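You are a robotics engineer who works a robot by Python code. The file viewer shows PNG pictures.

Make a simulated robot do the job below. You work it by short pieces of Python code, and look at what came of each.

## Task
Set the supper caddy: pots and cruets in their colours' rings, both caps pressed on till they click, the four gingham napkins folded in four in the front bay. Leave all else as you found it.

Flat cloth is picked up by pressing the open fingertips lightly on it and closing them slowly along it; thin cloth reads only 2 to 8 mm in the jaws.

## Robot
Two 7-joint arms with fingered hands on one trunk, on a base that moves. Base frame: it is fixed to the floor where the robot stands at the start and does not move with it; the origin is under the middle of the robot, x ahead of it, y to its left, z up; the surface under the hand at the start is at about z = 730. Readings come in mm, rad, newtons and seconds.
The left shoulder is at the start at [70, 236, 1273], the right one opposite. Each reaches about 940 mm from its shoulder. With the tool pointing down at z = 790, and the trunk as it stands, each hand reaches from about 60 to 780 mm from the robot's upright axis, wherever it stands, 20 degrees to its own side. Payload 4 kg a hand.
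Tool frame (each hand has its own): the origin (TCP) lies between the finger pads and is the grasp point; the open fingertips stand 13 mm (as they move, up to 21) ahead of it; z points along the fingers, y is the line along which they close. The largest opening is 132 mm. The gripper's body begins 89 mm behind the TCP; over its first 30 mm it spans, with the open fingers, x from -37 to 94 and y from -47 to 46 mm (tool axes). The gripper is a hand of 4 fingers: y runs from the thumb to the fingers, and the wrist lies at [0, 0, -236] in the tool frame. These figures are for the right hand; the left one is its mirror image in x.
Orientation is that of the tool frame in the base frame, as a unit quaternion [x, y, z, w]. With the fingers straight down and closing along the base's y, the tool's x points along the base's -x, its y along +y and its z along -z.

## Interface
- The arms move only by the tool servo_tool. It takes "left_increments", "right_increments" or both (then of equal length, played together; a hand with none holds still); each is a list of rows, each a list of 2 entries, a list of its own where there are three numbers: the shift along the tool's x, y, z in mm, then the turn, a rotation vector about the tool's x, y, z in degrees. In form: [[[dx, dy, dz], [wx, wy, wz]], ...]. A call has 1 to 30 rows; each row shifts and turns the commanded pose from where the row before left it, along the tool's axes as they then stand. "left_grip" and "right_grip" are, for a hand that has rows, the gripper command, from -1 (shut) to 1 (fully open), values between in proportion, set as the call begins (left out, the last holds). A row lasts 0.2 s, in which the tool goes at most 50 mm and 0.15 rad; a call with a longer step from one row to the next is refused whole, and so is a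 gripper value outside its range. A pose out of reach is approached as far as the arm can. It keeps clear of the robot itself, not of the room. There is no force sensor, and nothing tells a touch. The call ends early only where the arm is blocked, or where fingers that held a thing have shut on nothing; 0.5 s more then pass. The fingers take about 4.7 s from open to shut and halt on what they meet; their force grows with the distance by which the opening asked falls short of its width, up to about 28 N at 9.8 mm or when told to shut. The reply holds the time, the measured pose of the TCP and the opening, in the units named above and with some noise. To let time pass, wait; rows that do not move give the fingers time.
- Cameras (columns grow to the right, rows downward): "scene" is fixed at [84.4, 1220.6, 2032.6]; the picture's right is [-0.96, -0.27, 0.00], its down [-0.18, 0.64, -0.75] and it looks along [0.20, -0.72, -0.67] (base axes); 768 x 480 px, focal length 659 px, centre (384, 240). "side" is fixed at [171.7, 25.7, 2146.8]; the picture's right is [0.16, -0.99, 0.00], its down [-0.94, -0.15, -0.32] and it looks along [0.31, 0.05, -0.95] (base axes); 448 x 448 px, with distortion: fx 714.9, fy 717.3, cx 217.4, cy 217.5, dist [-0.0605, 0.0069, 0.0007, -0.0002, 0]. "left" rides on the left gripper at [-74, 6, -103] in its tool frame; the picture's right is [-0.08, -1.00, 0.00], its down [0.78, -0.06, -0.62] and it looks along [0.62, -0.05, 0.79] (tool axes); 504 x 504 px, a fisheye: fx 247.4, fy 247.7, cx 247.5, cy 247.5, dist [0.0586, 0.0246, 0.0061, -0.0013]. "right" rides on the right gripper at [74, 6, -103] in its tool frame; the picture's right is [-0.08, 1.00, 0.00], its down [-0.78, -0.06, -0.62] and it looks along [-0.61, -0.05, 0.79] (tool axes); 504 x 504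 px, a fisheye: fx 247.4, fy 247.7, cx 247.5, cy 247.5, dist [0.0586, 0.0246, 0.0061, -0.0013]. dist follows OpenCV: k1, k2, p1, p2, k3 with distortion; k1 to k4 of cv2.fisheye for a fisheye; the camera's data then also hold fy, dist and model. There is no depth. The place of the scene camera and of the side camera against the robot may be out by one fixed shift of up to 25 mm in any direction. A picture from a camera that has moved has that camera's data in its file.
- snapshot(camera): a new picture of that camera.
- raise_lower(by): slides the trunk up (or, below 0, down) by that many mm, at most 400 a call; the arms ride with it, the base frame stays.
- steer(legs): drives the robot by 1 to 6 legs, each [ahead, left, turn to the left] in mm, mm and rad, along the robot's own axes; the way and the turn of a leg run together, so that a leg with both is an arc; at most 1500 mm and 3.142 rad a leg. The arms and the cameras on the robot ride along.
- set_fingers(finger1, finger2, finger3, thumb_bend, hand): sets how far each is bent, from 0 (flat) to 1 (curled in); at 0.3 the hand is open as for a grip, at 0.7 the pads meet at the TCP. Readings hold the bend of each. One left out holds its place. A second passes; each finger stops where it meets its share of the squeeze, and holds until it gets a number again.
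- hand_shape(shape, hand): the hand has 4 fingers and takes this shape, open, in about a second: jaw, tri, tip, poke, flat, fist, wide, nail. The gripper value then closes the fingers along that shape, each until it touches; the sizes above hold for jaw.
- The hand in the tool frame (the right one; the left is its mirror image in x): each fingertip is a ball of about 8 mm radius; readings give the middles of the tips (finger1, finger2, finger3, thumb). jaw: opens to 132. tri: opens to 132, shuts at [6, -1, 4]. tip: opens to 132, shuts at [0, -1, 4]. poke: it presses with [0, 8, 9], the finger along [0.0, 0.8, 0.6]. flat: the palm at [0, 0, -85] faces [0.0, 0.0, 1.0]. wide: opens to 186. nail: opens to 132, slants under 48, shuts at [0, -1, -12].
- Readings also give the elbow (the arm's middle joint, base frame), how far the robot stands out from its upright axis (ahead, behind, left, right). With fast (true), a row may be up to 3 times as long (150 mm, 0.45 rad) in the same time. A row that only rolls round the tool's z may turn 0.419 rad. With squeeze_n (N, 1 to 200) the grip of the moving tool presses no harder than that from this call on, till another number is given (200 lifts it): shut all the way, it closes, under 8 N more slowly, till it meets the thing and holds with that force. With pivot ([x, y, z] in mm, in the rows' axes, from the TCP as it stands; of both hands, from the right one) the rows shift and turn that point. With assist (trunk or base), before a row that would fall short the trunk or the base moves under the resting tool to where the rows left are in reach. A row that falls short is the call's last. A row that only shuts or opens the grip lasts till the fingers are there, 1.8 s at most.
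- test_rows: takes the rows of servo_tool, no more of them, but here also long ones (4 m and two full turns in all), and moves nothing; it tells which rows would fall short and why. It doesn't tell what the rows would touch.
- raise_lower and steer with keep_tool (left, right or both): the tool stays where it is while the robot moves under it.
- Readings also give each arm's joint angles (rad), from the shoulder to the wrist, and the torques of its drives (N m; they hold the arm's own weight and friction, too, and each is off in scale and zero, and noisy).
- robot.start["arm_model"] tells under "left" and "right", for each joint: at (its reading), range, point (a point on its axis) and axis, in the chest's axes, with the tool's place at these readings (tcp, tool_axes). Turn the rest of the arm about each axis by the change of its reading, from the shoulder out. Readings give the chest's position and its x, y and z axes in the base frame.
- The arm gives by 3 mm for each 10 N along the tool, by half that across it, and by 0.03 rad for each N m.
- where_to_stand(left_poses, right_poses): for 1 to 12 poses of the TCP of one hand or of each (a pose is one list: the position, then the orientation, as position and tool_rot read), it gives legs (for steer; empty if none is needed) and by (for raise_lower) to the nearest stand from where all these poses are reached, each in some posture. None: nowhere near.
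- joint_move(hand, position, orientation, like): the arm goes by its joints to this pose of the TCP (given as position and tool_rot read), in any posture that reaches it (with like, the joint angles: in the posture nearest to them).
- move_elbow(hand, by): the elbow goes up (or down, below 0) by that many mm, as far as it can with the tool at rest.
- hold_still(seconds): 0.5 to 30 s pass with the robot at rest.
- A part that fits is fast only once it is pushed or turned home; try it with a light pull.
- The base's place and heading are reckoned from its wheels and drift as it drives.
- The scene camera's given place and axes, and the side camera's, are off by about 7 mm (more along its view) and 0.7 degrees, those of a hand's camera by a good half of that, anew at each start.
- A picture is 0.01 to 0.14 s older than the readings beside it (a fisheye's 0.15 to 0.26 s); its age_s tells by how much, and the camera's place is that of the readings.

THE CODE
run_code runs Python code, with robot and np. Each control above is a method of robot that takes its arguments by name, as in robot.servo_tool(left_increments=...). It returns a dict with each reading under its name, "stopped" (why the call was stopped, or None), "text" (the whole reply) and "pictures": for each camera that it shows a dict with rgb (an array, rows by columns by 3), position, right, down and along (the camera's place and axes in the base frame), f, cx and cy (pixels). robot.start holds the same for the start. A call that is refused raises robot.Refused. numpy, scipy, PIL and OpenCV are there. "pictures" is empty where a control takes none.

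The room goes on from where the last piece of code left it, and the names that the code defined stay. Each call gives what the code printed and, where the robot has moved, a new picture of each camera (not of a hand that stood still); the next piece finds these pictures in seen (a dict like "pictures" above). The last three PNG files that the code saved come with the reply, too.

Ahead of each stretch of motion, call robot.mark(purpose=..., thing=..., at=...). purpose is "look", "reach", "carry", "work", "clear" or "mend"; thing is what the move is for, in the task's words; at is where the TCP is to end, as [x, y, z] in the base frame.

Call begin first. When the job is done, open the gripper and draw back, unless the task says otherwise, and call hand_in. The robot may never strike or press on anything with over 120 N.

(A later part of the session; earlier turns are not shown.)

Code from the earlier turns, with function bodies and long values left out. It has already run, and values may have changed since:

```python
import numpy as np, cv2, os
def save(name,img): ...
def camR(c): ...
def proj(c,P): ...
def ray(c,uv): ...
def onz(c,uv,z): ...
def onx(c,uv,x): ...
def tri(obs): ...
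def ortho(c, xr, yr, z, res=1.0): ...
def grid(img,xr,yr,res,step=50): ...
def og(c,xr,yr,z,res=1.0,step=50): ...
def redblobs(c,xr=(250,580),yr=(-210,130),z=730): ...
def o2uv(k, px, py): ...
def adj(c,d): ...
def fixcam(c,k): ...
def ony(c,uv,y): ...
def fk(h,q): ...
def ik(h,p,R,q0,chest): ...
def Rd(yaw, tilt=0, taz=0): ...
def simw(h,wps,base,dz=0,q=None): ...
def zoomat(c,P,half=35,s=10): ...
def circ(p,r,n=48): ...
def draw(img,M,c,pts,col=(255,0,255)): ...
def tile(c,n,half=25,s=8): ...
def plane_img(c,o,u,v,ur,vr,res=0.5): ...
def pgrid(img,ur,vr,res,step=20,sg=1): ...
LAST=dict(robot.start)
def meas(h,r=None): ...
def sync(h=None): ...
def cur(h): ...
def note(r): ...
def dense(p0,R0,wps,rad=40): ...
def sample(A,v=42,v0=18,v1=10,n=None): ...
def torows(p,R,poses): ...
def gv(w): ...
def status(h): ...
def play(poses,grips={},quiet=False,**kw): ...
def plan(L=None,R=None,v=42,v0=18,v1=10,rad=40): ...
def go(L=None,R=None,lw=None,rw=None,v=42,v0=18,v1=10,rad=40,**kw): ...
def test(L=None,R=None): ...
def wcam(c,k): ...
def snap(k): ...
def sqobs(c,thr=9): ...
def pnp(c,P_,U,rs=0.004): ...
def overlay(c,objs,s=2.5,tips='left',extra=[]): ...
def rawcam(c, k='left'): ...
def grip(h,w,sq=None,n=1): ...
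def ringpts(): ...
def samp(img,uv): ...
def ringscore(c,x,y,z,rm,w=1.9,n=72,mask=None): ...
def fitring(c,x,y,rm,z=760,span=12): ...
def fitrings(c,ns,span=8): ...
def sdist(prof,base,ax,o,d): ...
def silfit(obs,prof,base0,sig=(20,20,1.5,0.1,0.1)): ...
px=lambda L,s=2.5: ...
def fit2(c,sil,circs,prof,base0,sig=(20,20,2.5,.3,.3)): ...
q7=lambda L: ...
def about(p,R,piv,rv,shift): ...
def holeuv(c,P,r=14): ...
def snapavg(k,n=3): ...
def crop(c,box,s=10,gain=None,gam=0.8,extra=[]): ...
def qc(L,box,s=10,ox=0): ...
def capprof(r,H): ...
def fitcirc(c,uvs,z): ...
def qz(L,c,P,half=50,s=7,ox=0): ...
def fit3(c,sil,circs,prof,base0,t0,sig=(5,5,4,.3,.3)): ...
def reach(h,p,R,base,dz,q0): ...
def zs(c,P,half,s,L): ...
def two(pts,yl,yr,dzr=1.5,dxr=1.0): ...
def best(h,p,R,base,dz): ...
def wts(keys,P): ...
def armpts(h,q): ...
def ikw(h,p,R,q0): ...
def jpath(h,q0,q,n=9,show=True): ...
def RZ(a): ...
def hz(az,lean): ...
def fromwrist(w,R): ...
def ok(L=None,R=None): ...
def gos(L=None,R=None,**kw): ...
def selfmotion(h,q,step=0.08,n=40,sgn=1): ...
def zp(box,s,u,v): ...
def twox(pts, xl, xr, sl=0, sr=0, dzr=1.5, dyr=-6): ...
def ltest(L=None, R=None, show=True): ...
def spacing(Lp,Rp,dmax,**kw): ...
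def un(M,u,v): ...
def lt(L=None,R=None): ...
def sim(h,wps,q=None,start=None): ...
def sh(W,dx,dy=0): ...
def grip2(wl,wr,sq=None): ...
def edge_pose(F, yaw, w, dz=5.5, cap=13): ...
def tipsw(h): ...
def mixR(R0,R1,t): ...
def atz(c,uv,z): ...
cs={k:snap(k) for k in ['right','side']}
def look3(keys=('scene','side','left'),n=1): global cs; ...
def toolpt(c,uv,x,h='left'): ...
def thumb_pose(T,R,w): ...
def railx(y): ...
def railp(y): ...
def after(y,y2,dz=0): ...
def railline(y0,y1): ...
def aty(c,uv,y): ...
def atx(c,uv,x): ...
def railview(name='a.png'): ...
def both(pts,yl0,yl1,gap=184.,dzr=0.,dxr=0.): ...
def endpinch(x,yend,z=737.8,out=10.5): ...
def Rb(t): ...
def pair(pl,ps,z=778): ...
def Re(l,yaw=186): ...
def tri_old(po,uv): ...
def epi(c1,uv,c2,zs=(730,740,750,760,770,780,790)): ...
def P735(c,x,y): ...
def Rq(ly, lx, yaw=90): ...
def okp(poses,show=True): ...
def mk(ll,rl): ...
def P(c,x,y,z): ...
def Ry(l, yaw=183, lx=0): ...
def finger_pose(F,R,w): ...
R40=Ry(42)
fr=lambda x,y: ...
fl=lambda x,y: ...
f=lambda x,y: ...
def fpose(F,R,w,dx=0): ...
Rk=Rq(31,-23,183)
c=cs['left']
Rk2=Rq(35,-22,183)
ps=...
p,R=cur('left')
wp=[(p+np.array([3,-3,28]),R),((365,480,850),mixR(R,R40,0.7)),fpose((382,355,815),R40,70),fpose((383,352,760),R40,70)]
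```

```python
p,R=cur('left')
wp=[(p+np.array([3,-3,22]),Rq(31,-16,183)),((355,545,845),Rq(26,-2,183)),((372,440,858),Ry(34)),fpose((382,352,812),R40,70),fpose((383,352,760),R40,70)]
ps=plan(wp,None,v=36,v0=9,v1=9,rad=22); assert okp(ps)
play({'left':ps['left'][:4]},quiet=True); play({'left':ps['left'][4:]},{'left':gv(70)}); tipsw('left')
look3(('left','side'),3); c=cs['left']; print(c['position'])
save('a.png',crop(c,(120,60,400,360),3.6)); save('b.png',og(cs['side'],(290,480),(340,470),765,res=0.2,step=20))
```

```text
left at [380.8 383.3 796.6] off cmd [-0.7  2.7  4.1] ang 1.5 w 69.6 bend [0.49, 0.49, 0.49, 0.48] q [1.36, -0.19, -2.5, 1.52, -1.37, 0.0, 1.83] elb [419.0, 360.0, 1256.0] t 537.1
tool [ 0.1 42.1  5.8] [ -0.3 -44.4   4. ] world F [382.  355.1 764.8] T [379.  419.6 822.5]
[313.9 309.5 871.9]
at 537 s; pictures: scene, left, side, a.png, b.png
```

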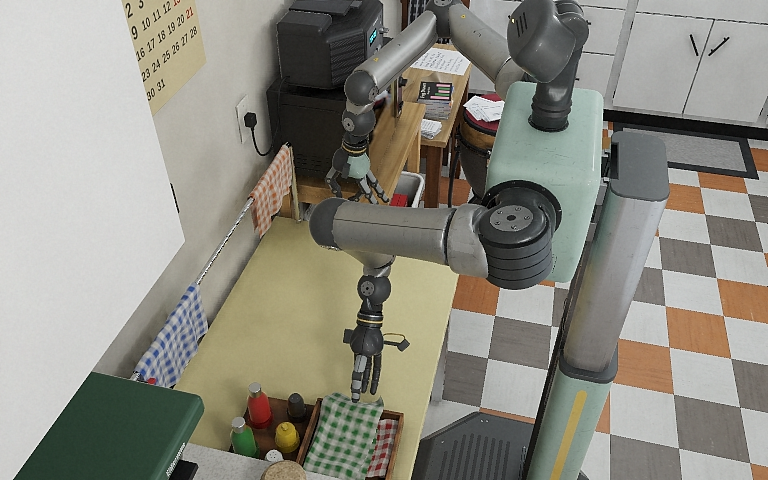

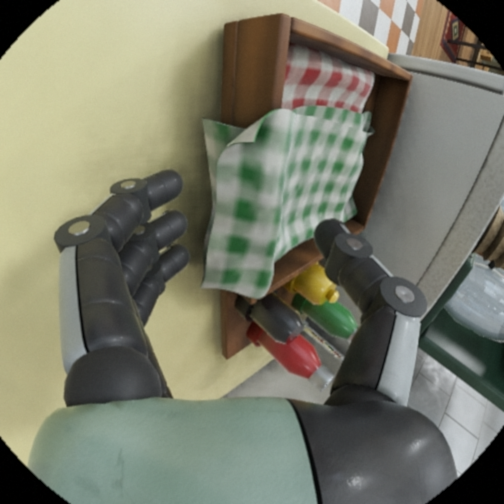

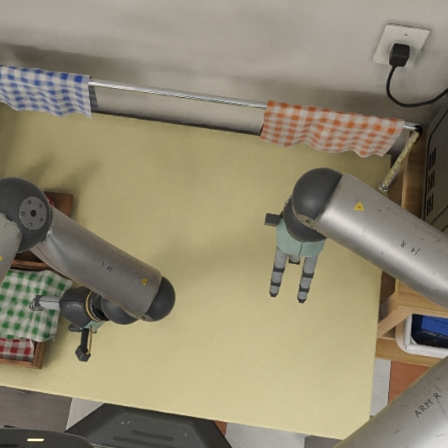

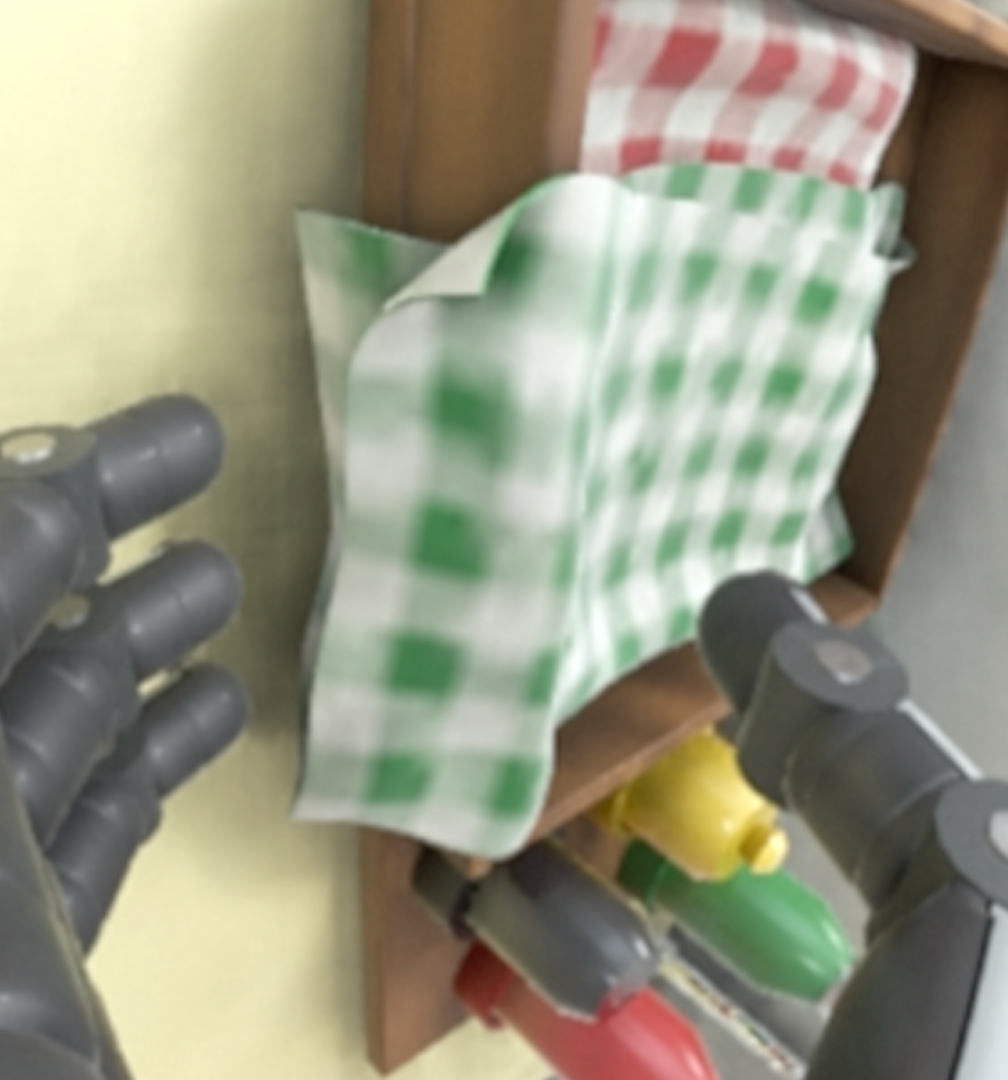

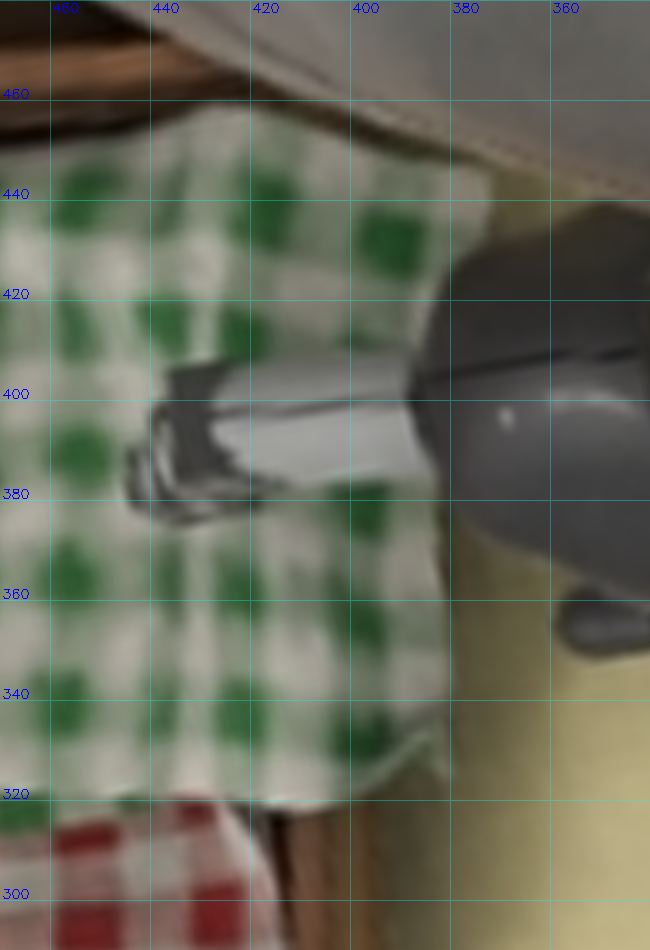

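```python
f=lambda x,y:(120+x/3.6,60+y/3.6)
for n,uv in (('bot corner',f(295,210)),('bot x360',f(322,400)),('bot mid',f(332,510)),('bot x405',f(305,650)),('top mid',f(342,510)),('crease corner',f(293,820)),('wall base',f(365,100)),('wall top',f(555,100))):
    print(n,[atz(c,uv,z).round().tolist() for z in (727,740,745,750,755,760,777)])
print(LAST['text'][-500:])
```

```text
bot corner [[335.0, 398.0, 727.0], [333.0, 390.0, 740.0], [332.0, 387.0, 745.0], [331.0, 384.0, 750.0], [331.0, 381.0, 755.0], [330.0, 378.0, 760.0], [327.0, 367.0, 777.0]]
bot x360 [[372.0, 406.0, 727.0], [367.0, 397.0, 740.0], [365.0, 394.0, 745.0], [363.0, 390.0, 750.0], [361.0, 387.0, 755.0], [359.0, 384.0, 760.0], [352.0, 372.0, 777.0]]
bot mid [[398.0, 409.0, 727.0], [390.0, 400.0, 740.0], [387.0, 397.0, 745.0], [385.0, 393.0, 750.0], [382.0, 390.0, 755.0], [379.0, 386.0, 760.0], [369.0, 375.0, 777.0]]
bot x405 [[432.0, 403.0, 727.0], [422.0, 394.0, 740.0], [417.0, 391.0, 745.0], [413.0, 388.0, 750.0], [409.0, 385.0, 755.0], [405.0, 381.0, 760.0], [391.0, 370.0, 777.0]]
top mid [[399.0, 412.0, 727.0], [391.0, 403.0, 740.0], [388.0, 399.0, 745.0], [385.0, 395.0, 750.0], [382.0, 392.0, 755.0], [379.0, 388.0, 760.0], [369.0, 376.0, 777.0]]
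crease corner [[486.0, 398.0, 727.0], [470.0, 390.0, 740.0], [464.0, 387.0, 745.0], [458.0, 384.0, 750.0], [453.0, 381.0, 755.0], [447.0, 378.0, 760.0], [426.0, 368.0, 777.0]]
wall base [[314.0, 412.0, 727.0], [314.0, 402.0, 740.0], [314.0, 399.0, 745.0], [314.0, 395.0, 750.0], [314.0, 392.0, 755.0], [314.0, 388.0, 760.0], [314.0, 376.0, 777.0]]
wall top [[310.0, 461.0, 727.0], [311.0, 447.0, 740.0], [311.0, 442.0, 745.0], [311.0, 437.0, 750.0], [311.0, 432.0, 755.0], [311.0, 426.0, 760.0], [312.0, 409.0, 777.0]]
 2.3]]
right_joint angles: [1.862, 0.817, -2.063, 2.011, -1.168, -0.101, -0.417]
right_joint torques: [16.35, -2.62, 8.15, -0.29, 0.1, -0.12, 0.11]
right_elbow: [347.0, -261.9, 1412.1]
left joints allow a turn about the tool's z of: [4.712, -1.222]
trunk travel left (down, up): [-832.0, 108.0]
robot x, y, heading: [25.7, 203.7, 0.003]
stands out: [570.0, 290.0, 300.0, 550.0]
chest position: [29.1, 205.3, 1352.1]
chest axes: [[1.0, 0.0023, -0.0035], [-0.0023, 1.0, 0.0013], [0.0035, -0.0012, 1.0]]
at 537 s; pictures: none, as the robot has not moved
```

```python
seq=[(383,357,750),(383,366,742),(383,376,740.5),(383,386,740.5),(383,393,742),(383,394,750),(383,393,760),(383,391,769),(383,389,776)]
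ps={'left':[fpose(F,R40,70) for F in seq]}; assert okp(ps); play(ps); tipsw('left')
look3(('left',),3); c=cs['left']
save('a.png',crop(c,(100,80,340,340),4.2))
```

```text
left at [381.1 419.9 811.8] off cmd [-0.4  2.3  3.3] ang 1.5 w 69.6 bend [0.49, 0.49, 0.49, 0.48] q [1.42, -0.1, -2.51, 1.64, -1.35, -0.04, 1.85] elb [430.0, 390.0, 1274.0] t 539.3
tool [ 0.1 42.1  5.8] [ -0.3 -44.4   4. ] world F [382.3 391.7 780. ] T [379.3 456.2 837.7]
at 540 s; pictures: scene, left, side, a.png
```

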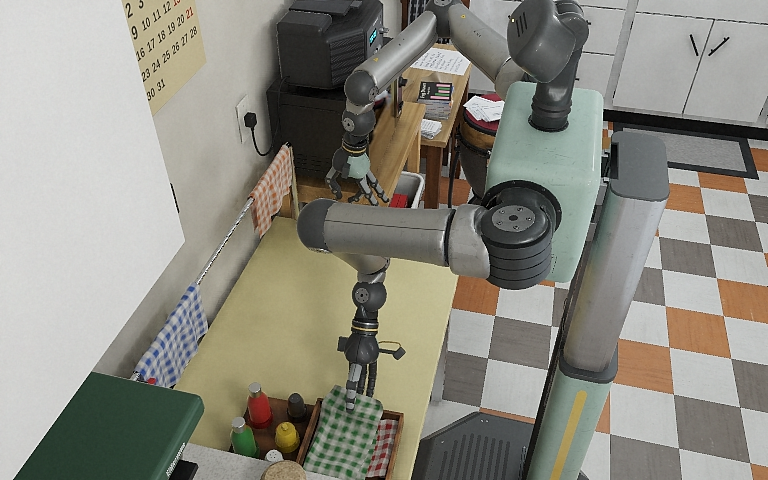

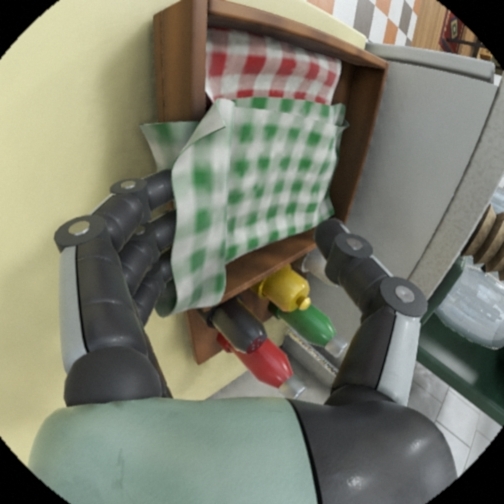

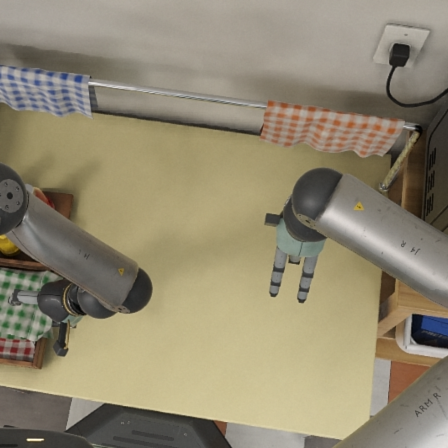

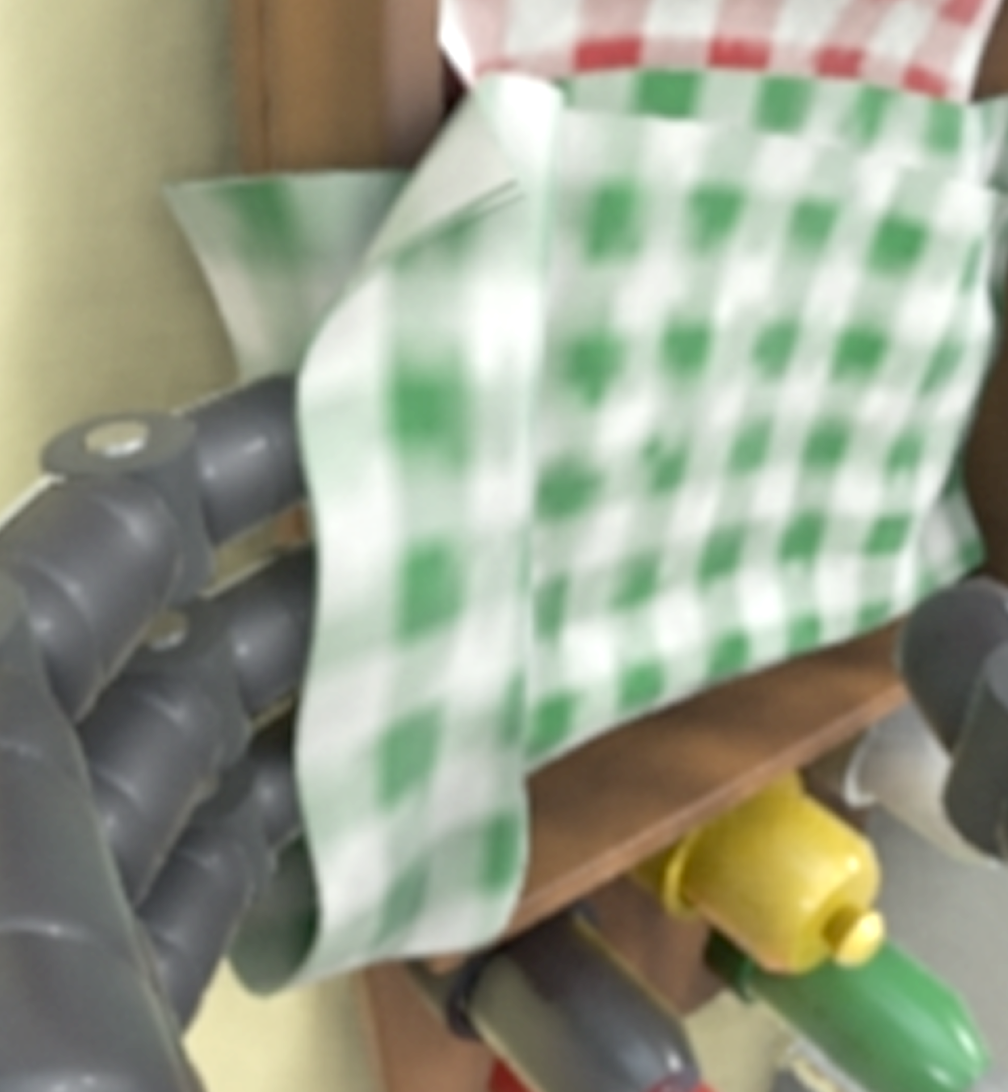

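```python
c=snapavg('left',6)
save('a.png',crop(c,(125,110,205,230),8.5,gam=0.7)); save('b.png',crop(c,(125,210,205,330),8.5,gam=0.55))
save('c.png',np.hstack([crop(snapavg('side',4),(10,255,90,355),8),crop(snapavg('scene',4),(315,365,395,465),8)]))
print(c['position'])
```

```text
[314.3 346.3 887.1]
at 540 s; pictures: a.png, b.png, c.png
```

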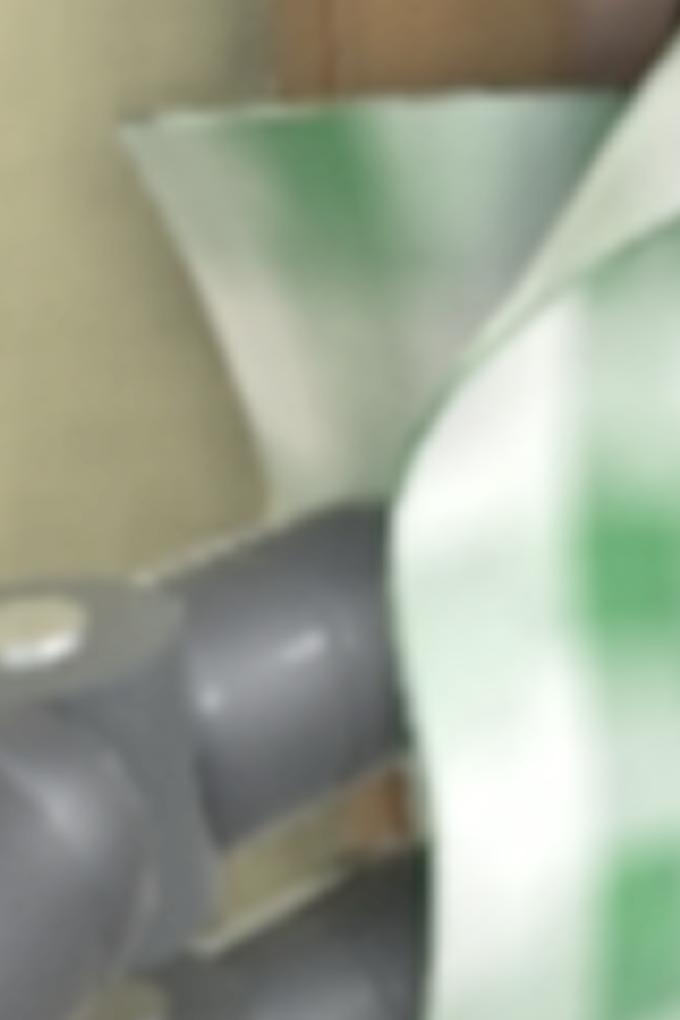

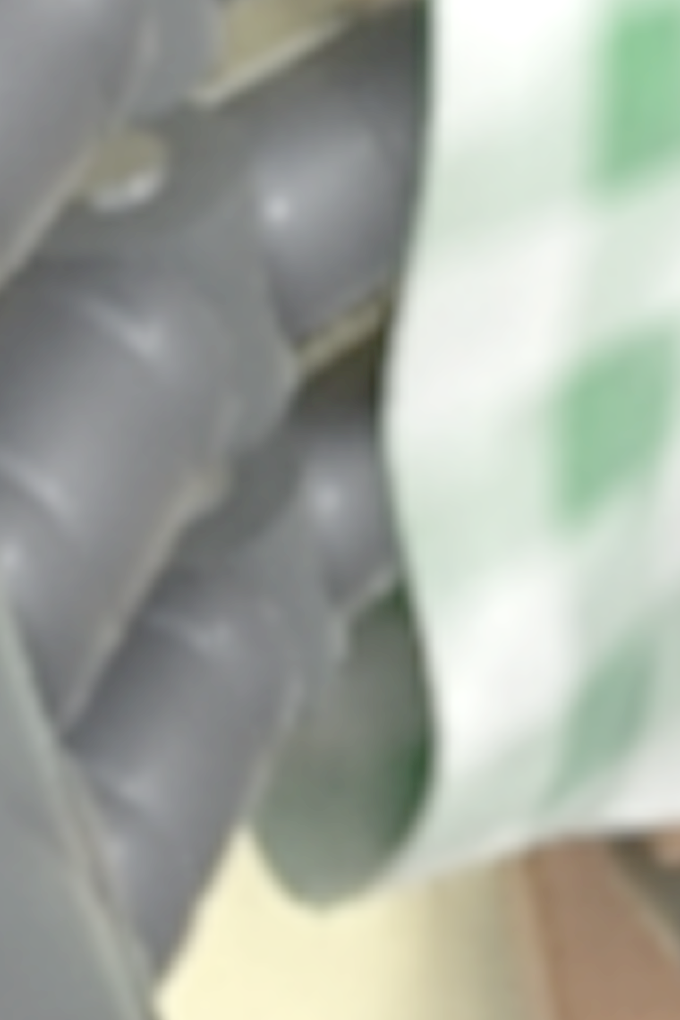

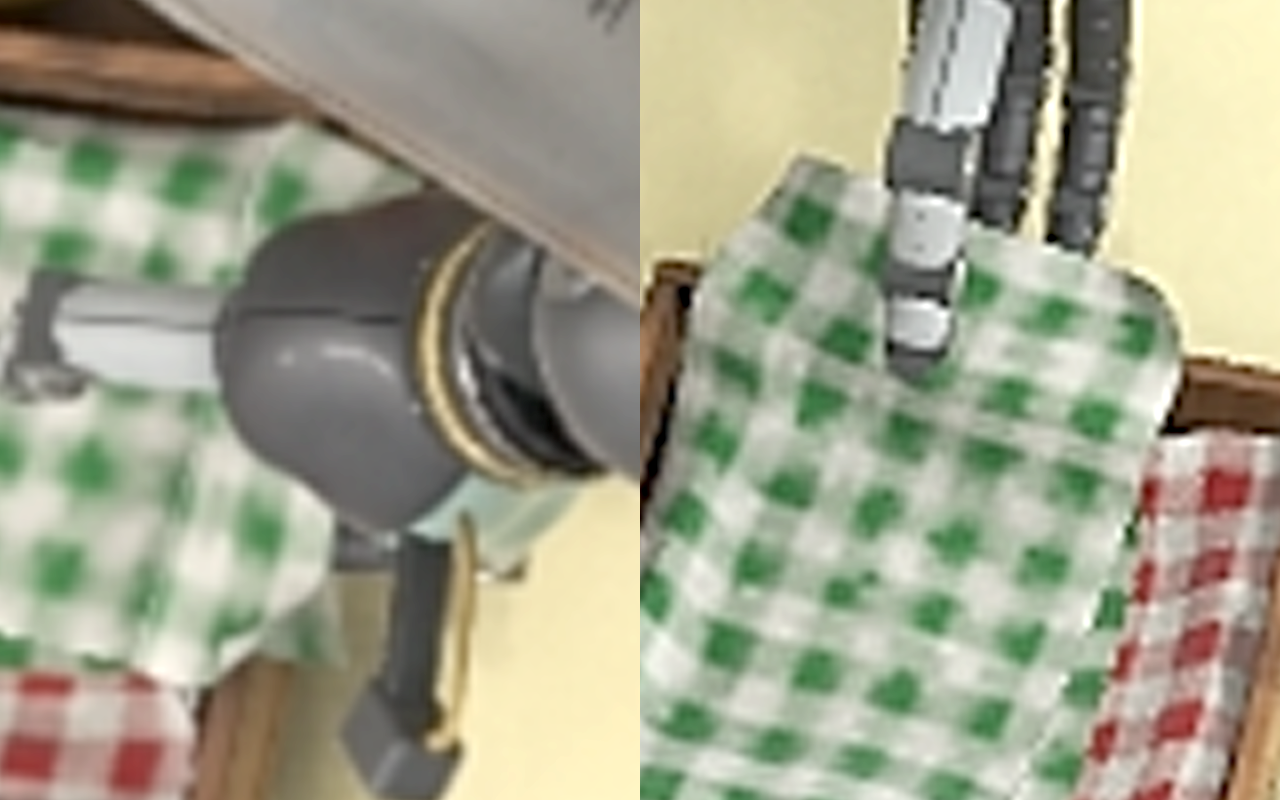

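```python
sync('left')
c=cs['left']; p,R=meas('left')
for uv in ((128,184),(79,231)):
    d=ray(c,uv); o=R.T@(c['position']-p); dt=R.T@d; t=(-32-o[0])/dt[0]; print('joint',o+dt*t)
seq=[(383,392,770),(383,393,760),(383,393,750),(383,393,742),(383,393,738),(383,397,737.5)]
R45=Ry(45)
ps={'left':[fpose(F,mixR(R,R45,min(1,(i+1)/4)),70) for i,F in enumerate(seq)]}; assert okp(ps); play(ps); tipsw('left'); print(LAST['left_fingertips'])
look3(('left',),4); c=cs['left']
save('a.png',crop(c,(110,90,300,350),4.2,gam=0.7))
```

```text
joint [-32.   49.8 -15.8]
joint [-32.   51.9 -49.3]
left at [381.7 424.2 771.6] off cmd [0.1 0.4 0.2] ang 0.3 w 69.6 bend [0.49, 0.49, 0.49, 0.48] q [1.26, -0.17, -2.56, 1.41, -1.39, -0.03, 1.79] elb [410.0, 369.0, 1226.0] t 541.1
tool [ 0.1 42.1  5.8] [ -0.3 -44.4   4. ] world F [383.3 398.6 737.7] T [379.4 458.3 800.2]
[[-23.0, 42.8, 5.8], [0.1, 42.1, 5.8], [22.4, 42.7, 6.2], [-0.3, -44.4, 4.0]]
at 541 s; pictures: scene, left, side, a.png
```

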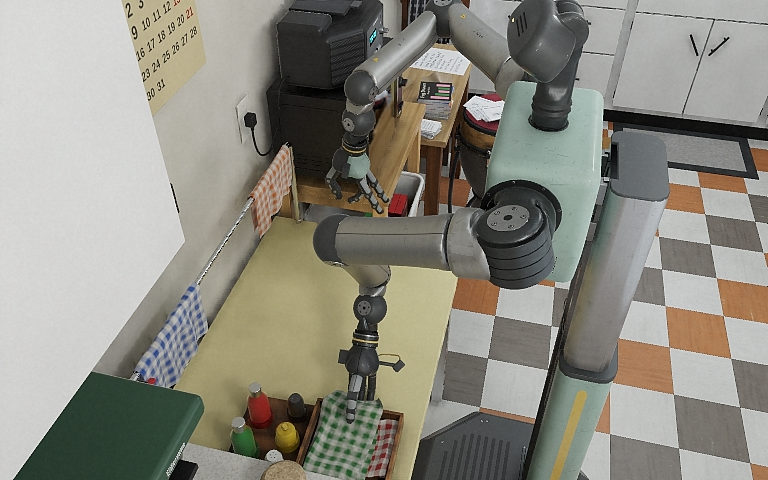

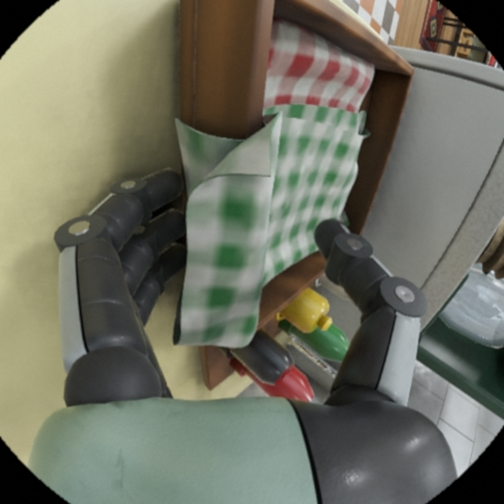

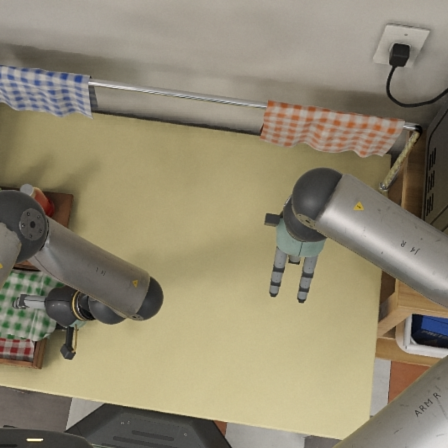

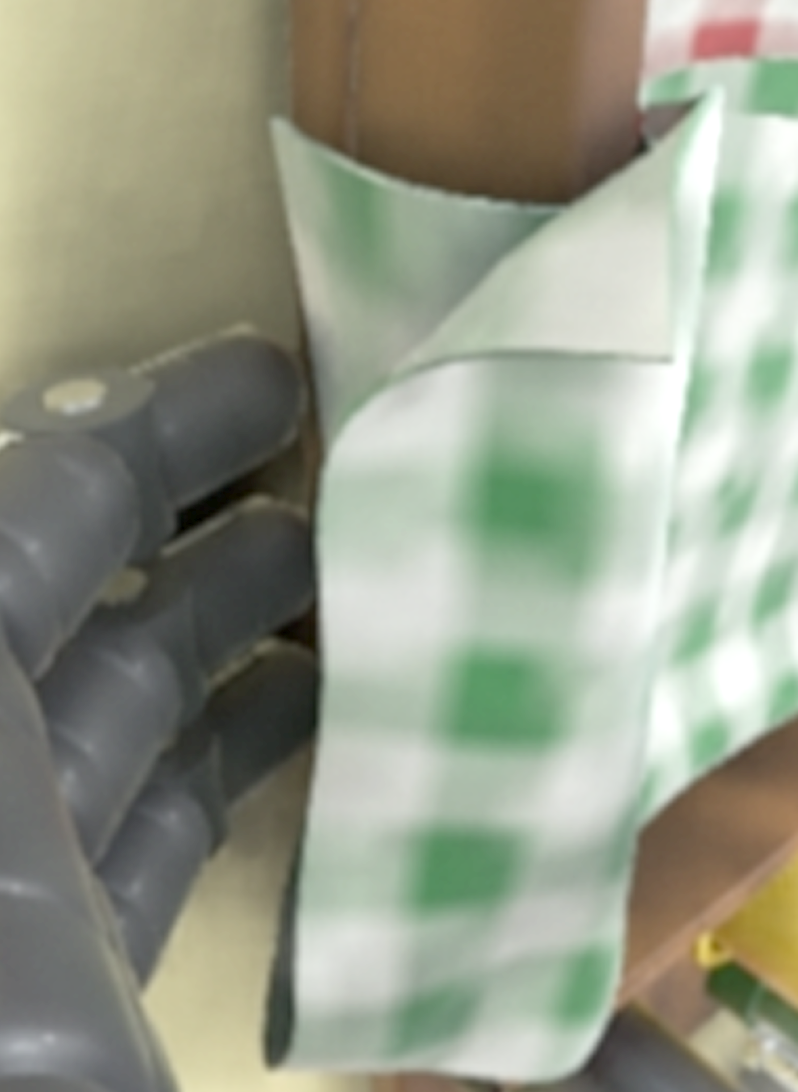

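```python
seq=[(383,398.5,746),(383,399,754),(383,398.5,761),(383,397.5,767)]
ps={'left':[fpose(F,Ry(44),70) for F in seq]}; assert okp(ps); play(ps); tipsw('left')
look3(('left',),4); c=cs['left']
save('a.png',crop(c,(110,90,300,350),4.2,gam=0.7))
```

```text
left at [381.7 425.8 800.8] off cmd [0.1 0.9 0.3] ang 0.5 w 70.4 bend [0.49, 0.49, 0.48, 0.48] q [1.34, -0.12, -2.51, 1.54, -1.41, -0.04, 1.84] elb [422.0, 383.0, 1252.0] t 542.3
tool [ 0.8 43.4  6.5] [ -0.3 -44.4   4. ] world F [384.3 399.2 766. ] T [379.2 460.5 828.7]
at 543 s; pictures: scene, left, side, a.png
```

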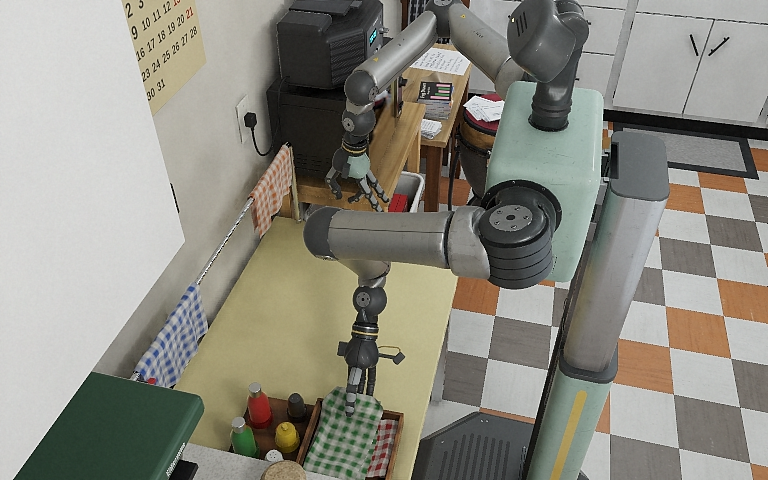

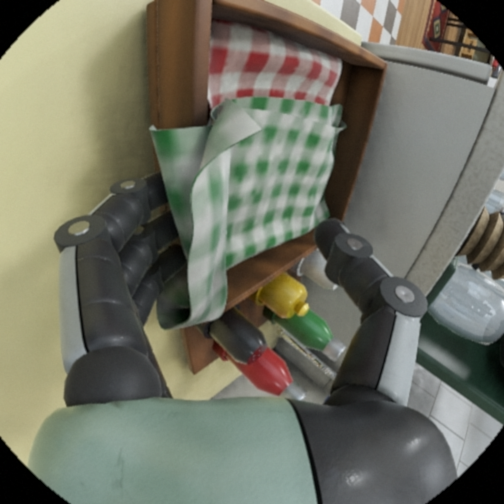

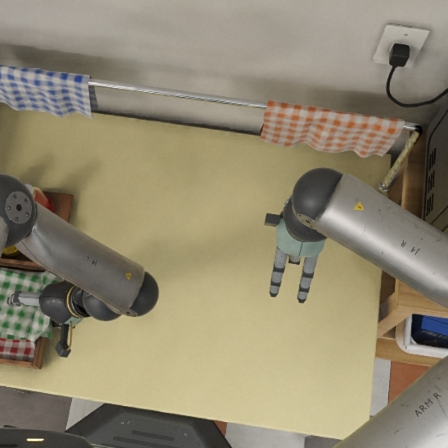

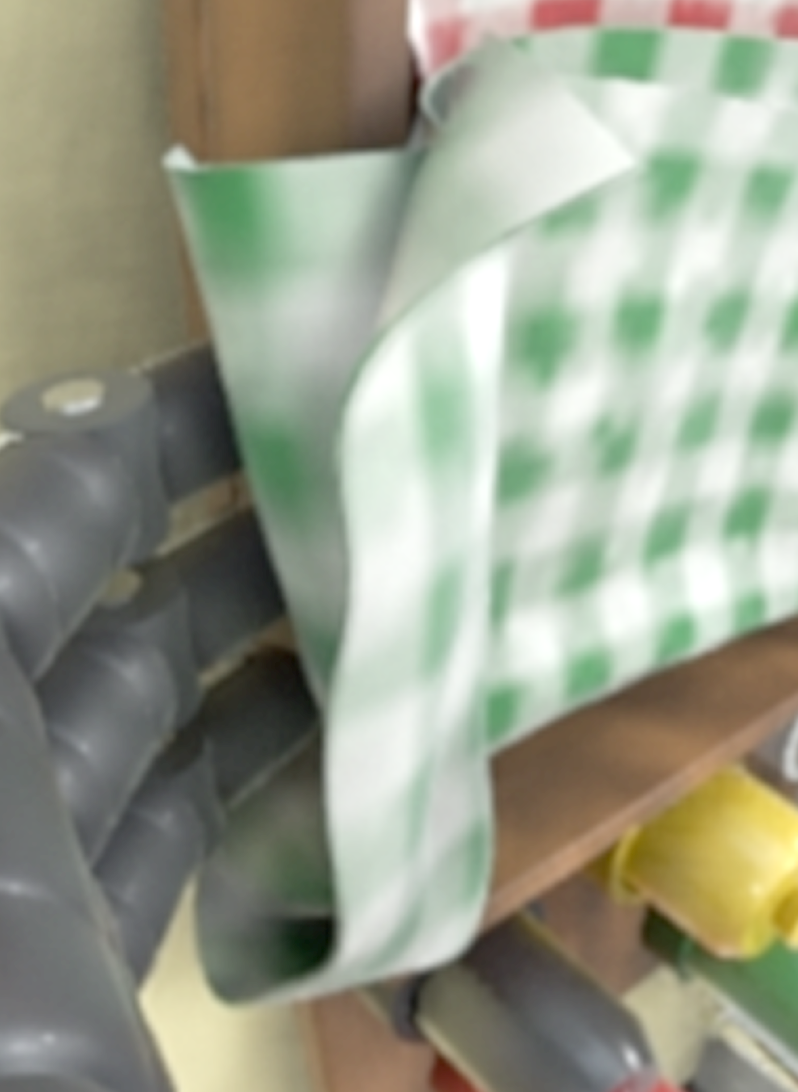

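```python
R44=Ry(44)
ws=[66,61,55,50,44,39,33,28,22,17,13,13]
Fs=[(399,766.5),(399,766.5),(399,767),(398.5,767),(398.5,767.5),(398,768),(397.5,769),(397,770),(396,772),(394.5,774),(393,775.5),(392,776)]
ps={'left':[fpose((383,y,z),R44,w) for (y,z),w in zip(Fs,ws)]}; assert okp(ps); play(ps,{'left':gv(13)},squeeze_n=16); tipsw('left')
look3(('left',),3); im1=crop(cs['left'],(150,100,330,340),3.8,gam=0.7)
r=note(robot.set_fingers(finger1=0.68,finger2=0.79,finger3=0.68,thumb_bend=0.79,hand='left')); print(r['left_bend'],r['left_fingertips']); tipsw('left')
look3(('left',),3); im2=crop(cs['left'],(150,100,330,340),3.8,gam=0.7)
save('a.png',np.hstack([im1,im2]))
```

```text
left at [383.  399.1 789.5] off cmd [ 0.4  0.2 -0.2] ang 0.5 w 13.2 bend [0.66, 0.66, 0.66, 0.66] q [1.3, -0.19, -2.51, 1.44, -1.43, -0.01, 1.81] elb [413.0, 361.0, 1238.0] t 545.3
tool [-0.5 14.1  5.2] [ -0.1 -16.3   2.6] world F [383.  392.5 776. ] T [382.1 412.6 798.9]
[0.68, 0.68, 0.68, 0.71] [[-22.7, 11.1, 5.0], [-0.2, 12.1, 4.2], [23.4, 10.6, 5.3], [0.1, -5.5, -0.2]]
tool [-0.2 12.1  4.2] [ 0.1 -5.5 -0.2] world F [383.2 393.5 778.2] T [382.9 403.1 793.6]
at 547 s; pictures: scene, left, side, a.png
```

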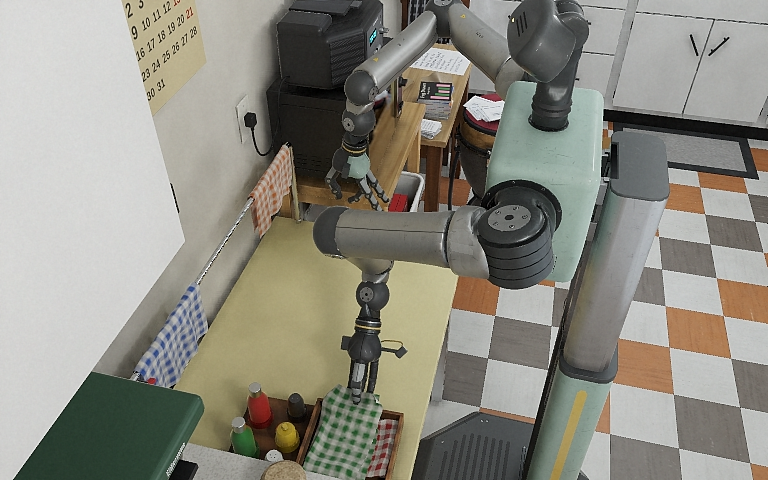

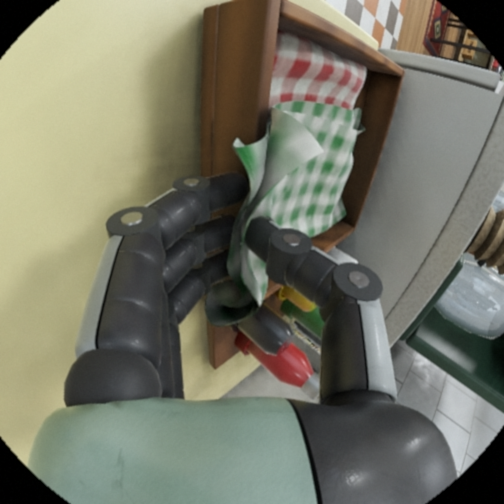

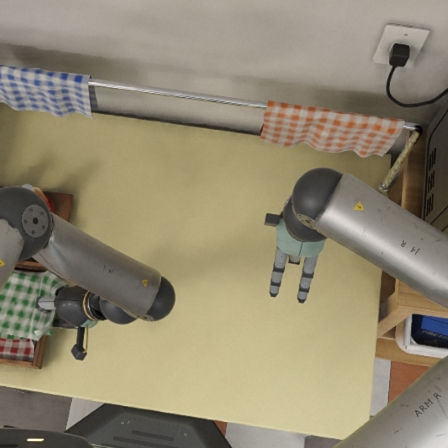

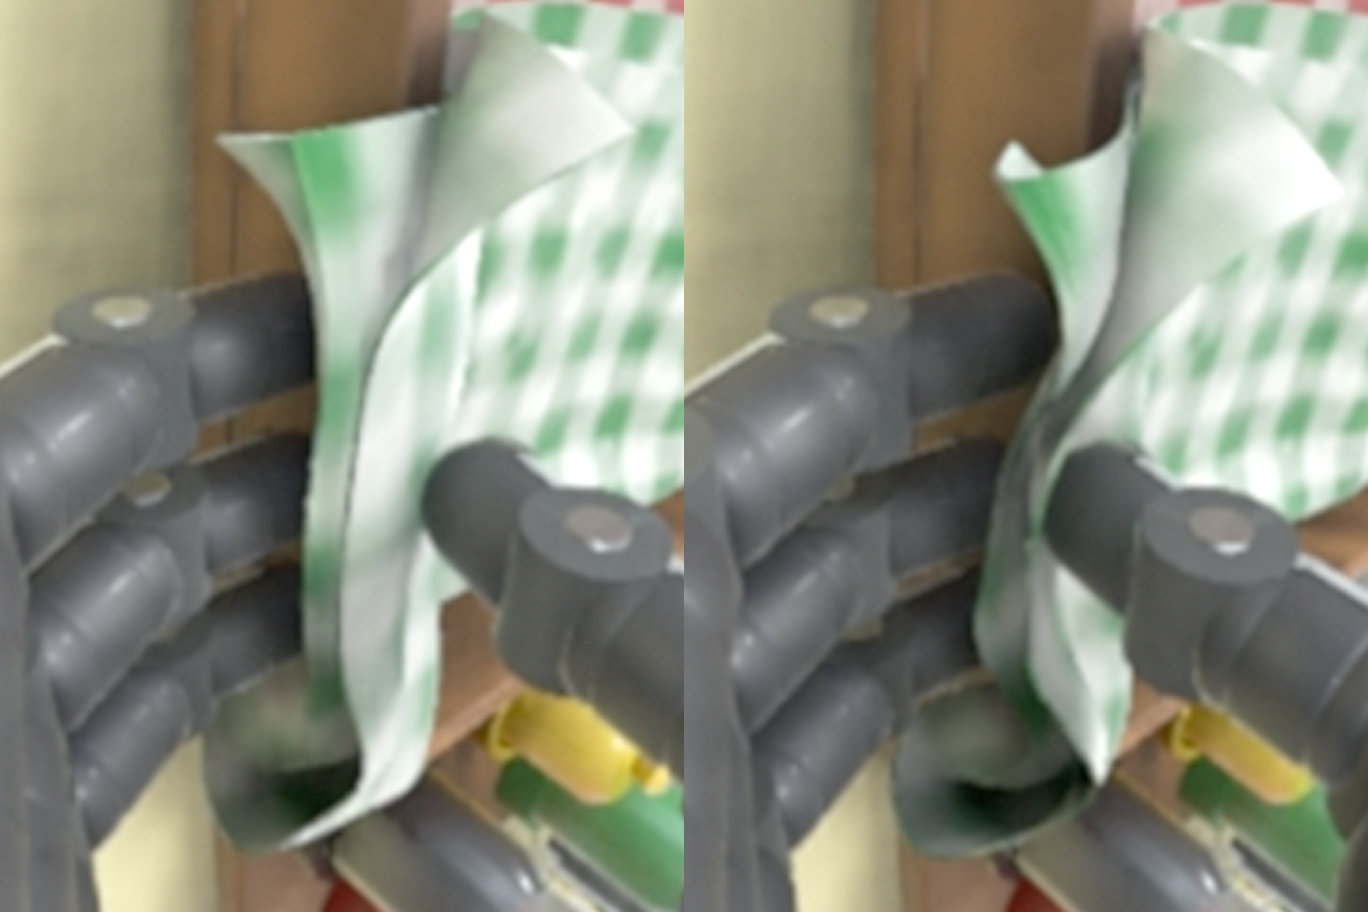

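```python
robot.mark(purpose='work',thing='green napkin (second fold)',at=[378,568,783])
wp=[((383,388,803),R44),((383,366,826),Ry(42))]
ps=plan(wp,None,v=14,v0=8,v1=9,rad=10); assert okp(ps); play(ps); tipsw('left')
look3(('left','scene'),3); c=cs['left']
save('a.png',crop(c,(150,60,420,360),3.4,gam=0.8)); save('b.png',crop(cs['scene'],(290,350,420,480),7))
```

```text
left at [383.3 366.4 826.3] off cmd [0.3 0.4 0.3] ang 0.5 w 13.2 bend [0.68, 0.67, 0.68, 0.72] q [1.41, -0.24, -2.47, 1.54, -1.41, 0.08, 1.87] elb [419.0, 342.0, 1276.0] t 548.0
tool [ 0.4 14.8  4.3] [ 0.  -4.2  0.1] world F [384.2 358.4 813.2] T [383.1 369.6 829.1]
at 548 s; pictures: scene, left, side, a.png, b.png
```

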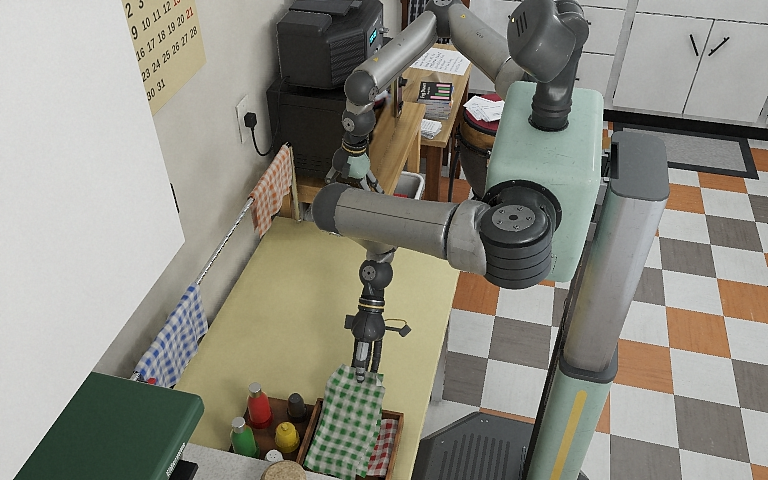

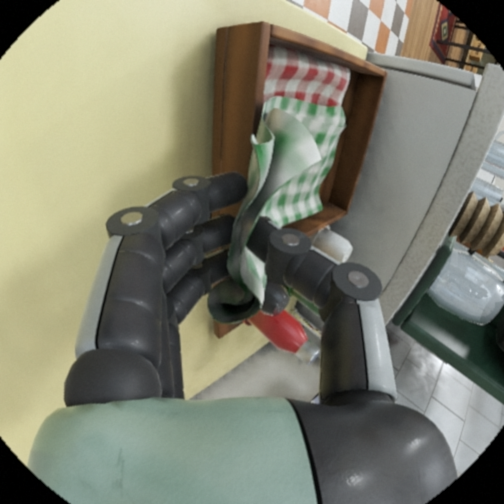

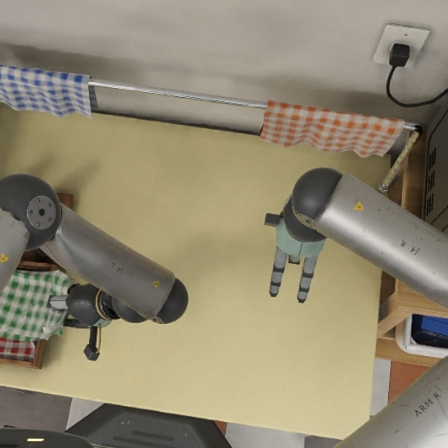

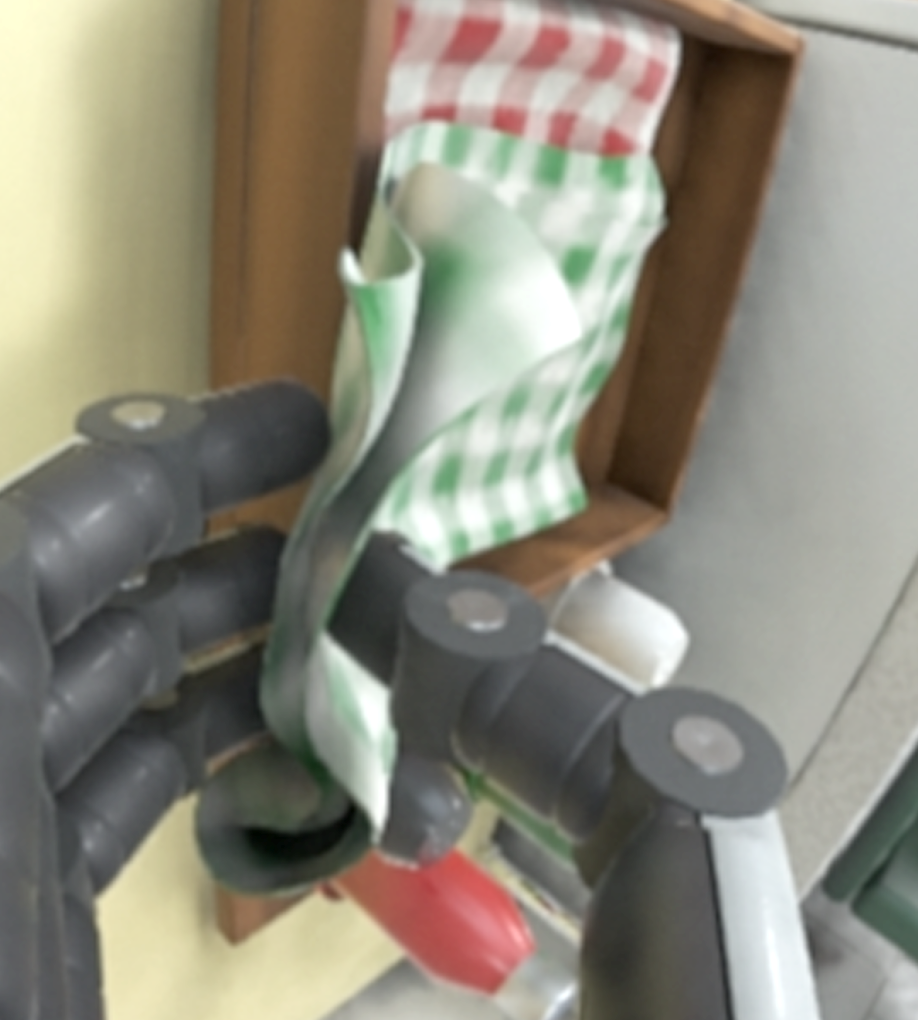

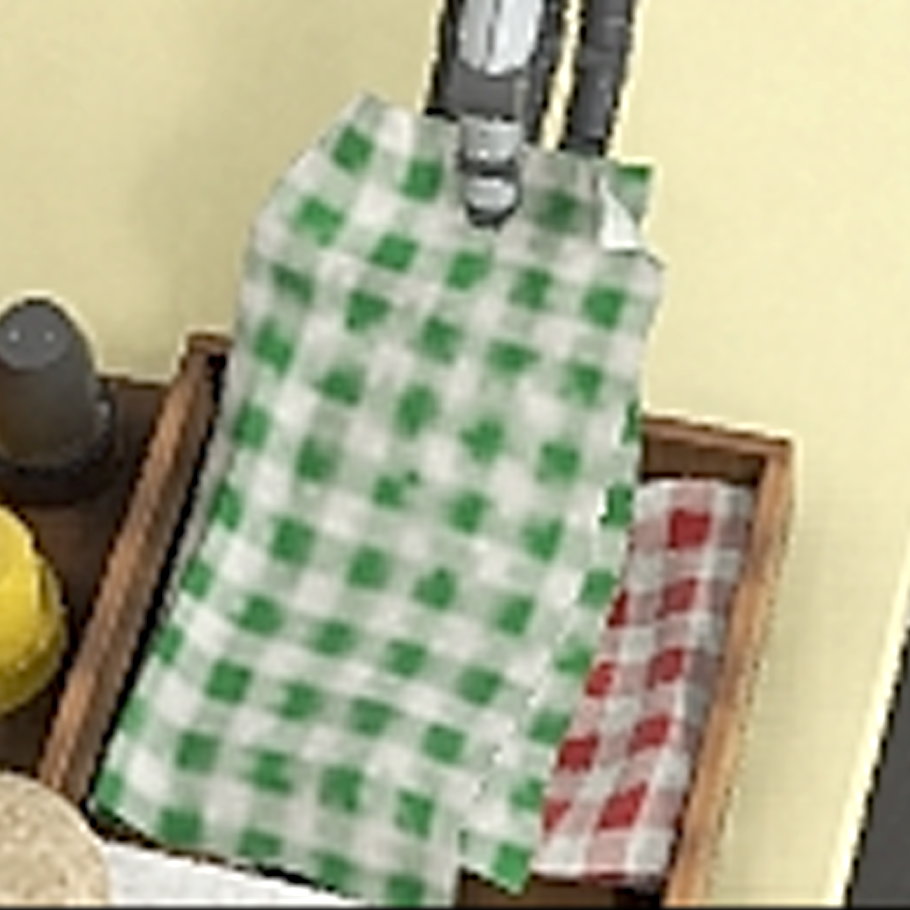

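```python
csc=cs['scene']; g=lambda x,y:(290+x/7,350+y/7)
for n,uv in (('bot corner',g(522,892)),('crease corner',g(88,805)),('top edge',g(250,862)),('top edge2',g(400,903)),('top free',g(457,880)),('red corner',g(660,888)),('bay near right',g(792,440))):
    print(n,[atz(csc,uv,z).round().tolist() for z in (750,760,777)])
f=lambda x,y:(150+x/3.4,60+y/3.4)
print([atz(c,f(585,510),z).round().tolist() for z in (748,755)],[atz(c,f(665,222),z).round().tolist() for z in (748,755)],[atz(c,f(608,480),z).round().tolist() for z in (743,)])
def Rr(l): return Ry(l)
fold=[((383,395,850),Ry(36)),((382,445,860),Ry(24)),((381,495,852),Ry(12)),((379,538,826),Ry(3)),((378,560,797),Ry(-2))]
sim('left',fold); print(okp(plan(fold,None,v=18,v0=9,v1=9,rad=20)))
```

```text
bot corner [[314.0, 557.0, 750.0], [312.0, 562.0, 760.0], [309.0, 571.0, 777.0]]
crease corner [[450.0, 564.0, 750.0], [447.0, 569.0, 760.0], [442.0, 578.0, 777.0]]
top edge [[396.0, 569.0, 750.0], [393.0, 574.0, 760.0], [389.0, 583.0, 777.0]]
top edge2 [[348.0, 570.0, 750.0], [346.0, 575.0, 760.0], [343.0, 584.0, 777.0]]
top free [[334.0, 558.0, 750.0], [332.0, 563.0, 760.0], [329.0, 572.0, 777.0]]
red corner [[274.0, 544.0, 750.0], [273.0, 550.0, 760.0], [270.0, 559.0, 777.0]]
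bay near right [[274.0, 382.0, 750.0], [273.0, 389.0, 760.0], [271.0, 400.0, 777.0]]
[[464.0, 602.0, 748.0], [457.0, 587.0, 755.0]] [[339.0, 603.0, 748.0], [338.0, 588.0, 755.0]] [[457.0, 626.0, 743.0]]
[383, 395, 850] err 0 [1.53, -0.07, -2.44, 1.78, -1.33, -0.01, 1.89] elb [441, 390, 1316] wr [394, 210, 1104]
[382, 445, 860] err 0 [1.65, 0.24, -2.48, 2.03, -1.14, -0.2, 1.77] elb [439, 497, 1358] wr [404, 316, 1145]
[381, 495, 852] err 0 [1.71, 0.62, -2.55, 2.1, -0.93, -0.34, 1.4] elb [390, 621, 1369] wr [410, 436, 1156]
[379, 538, 826] err 0 [1.66, 0.94, -2.55, 2.03, -0.76, -0.33, 0.99] elb [317, 703, 1349] wr [400, 537, 1137]
[378, 560, 797] err 0 [1.59, 1.04, -2.55, 1.93, -0.62, -0.26, 0.79] elb [288, 723, 1332] wr [391, 586, 1109]
True
at 548 s; pictures: scene, side
```

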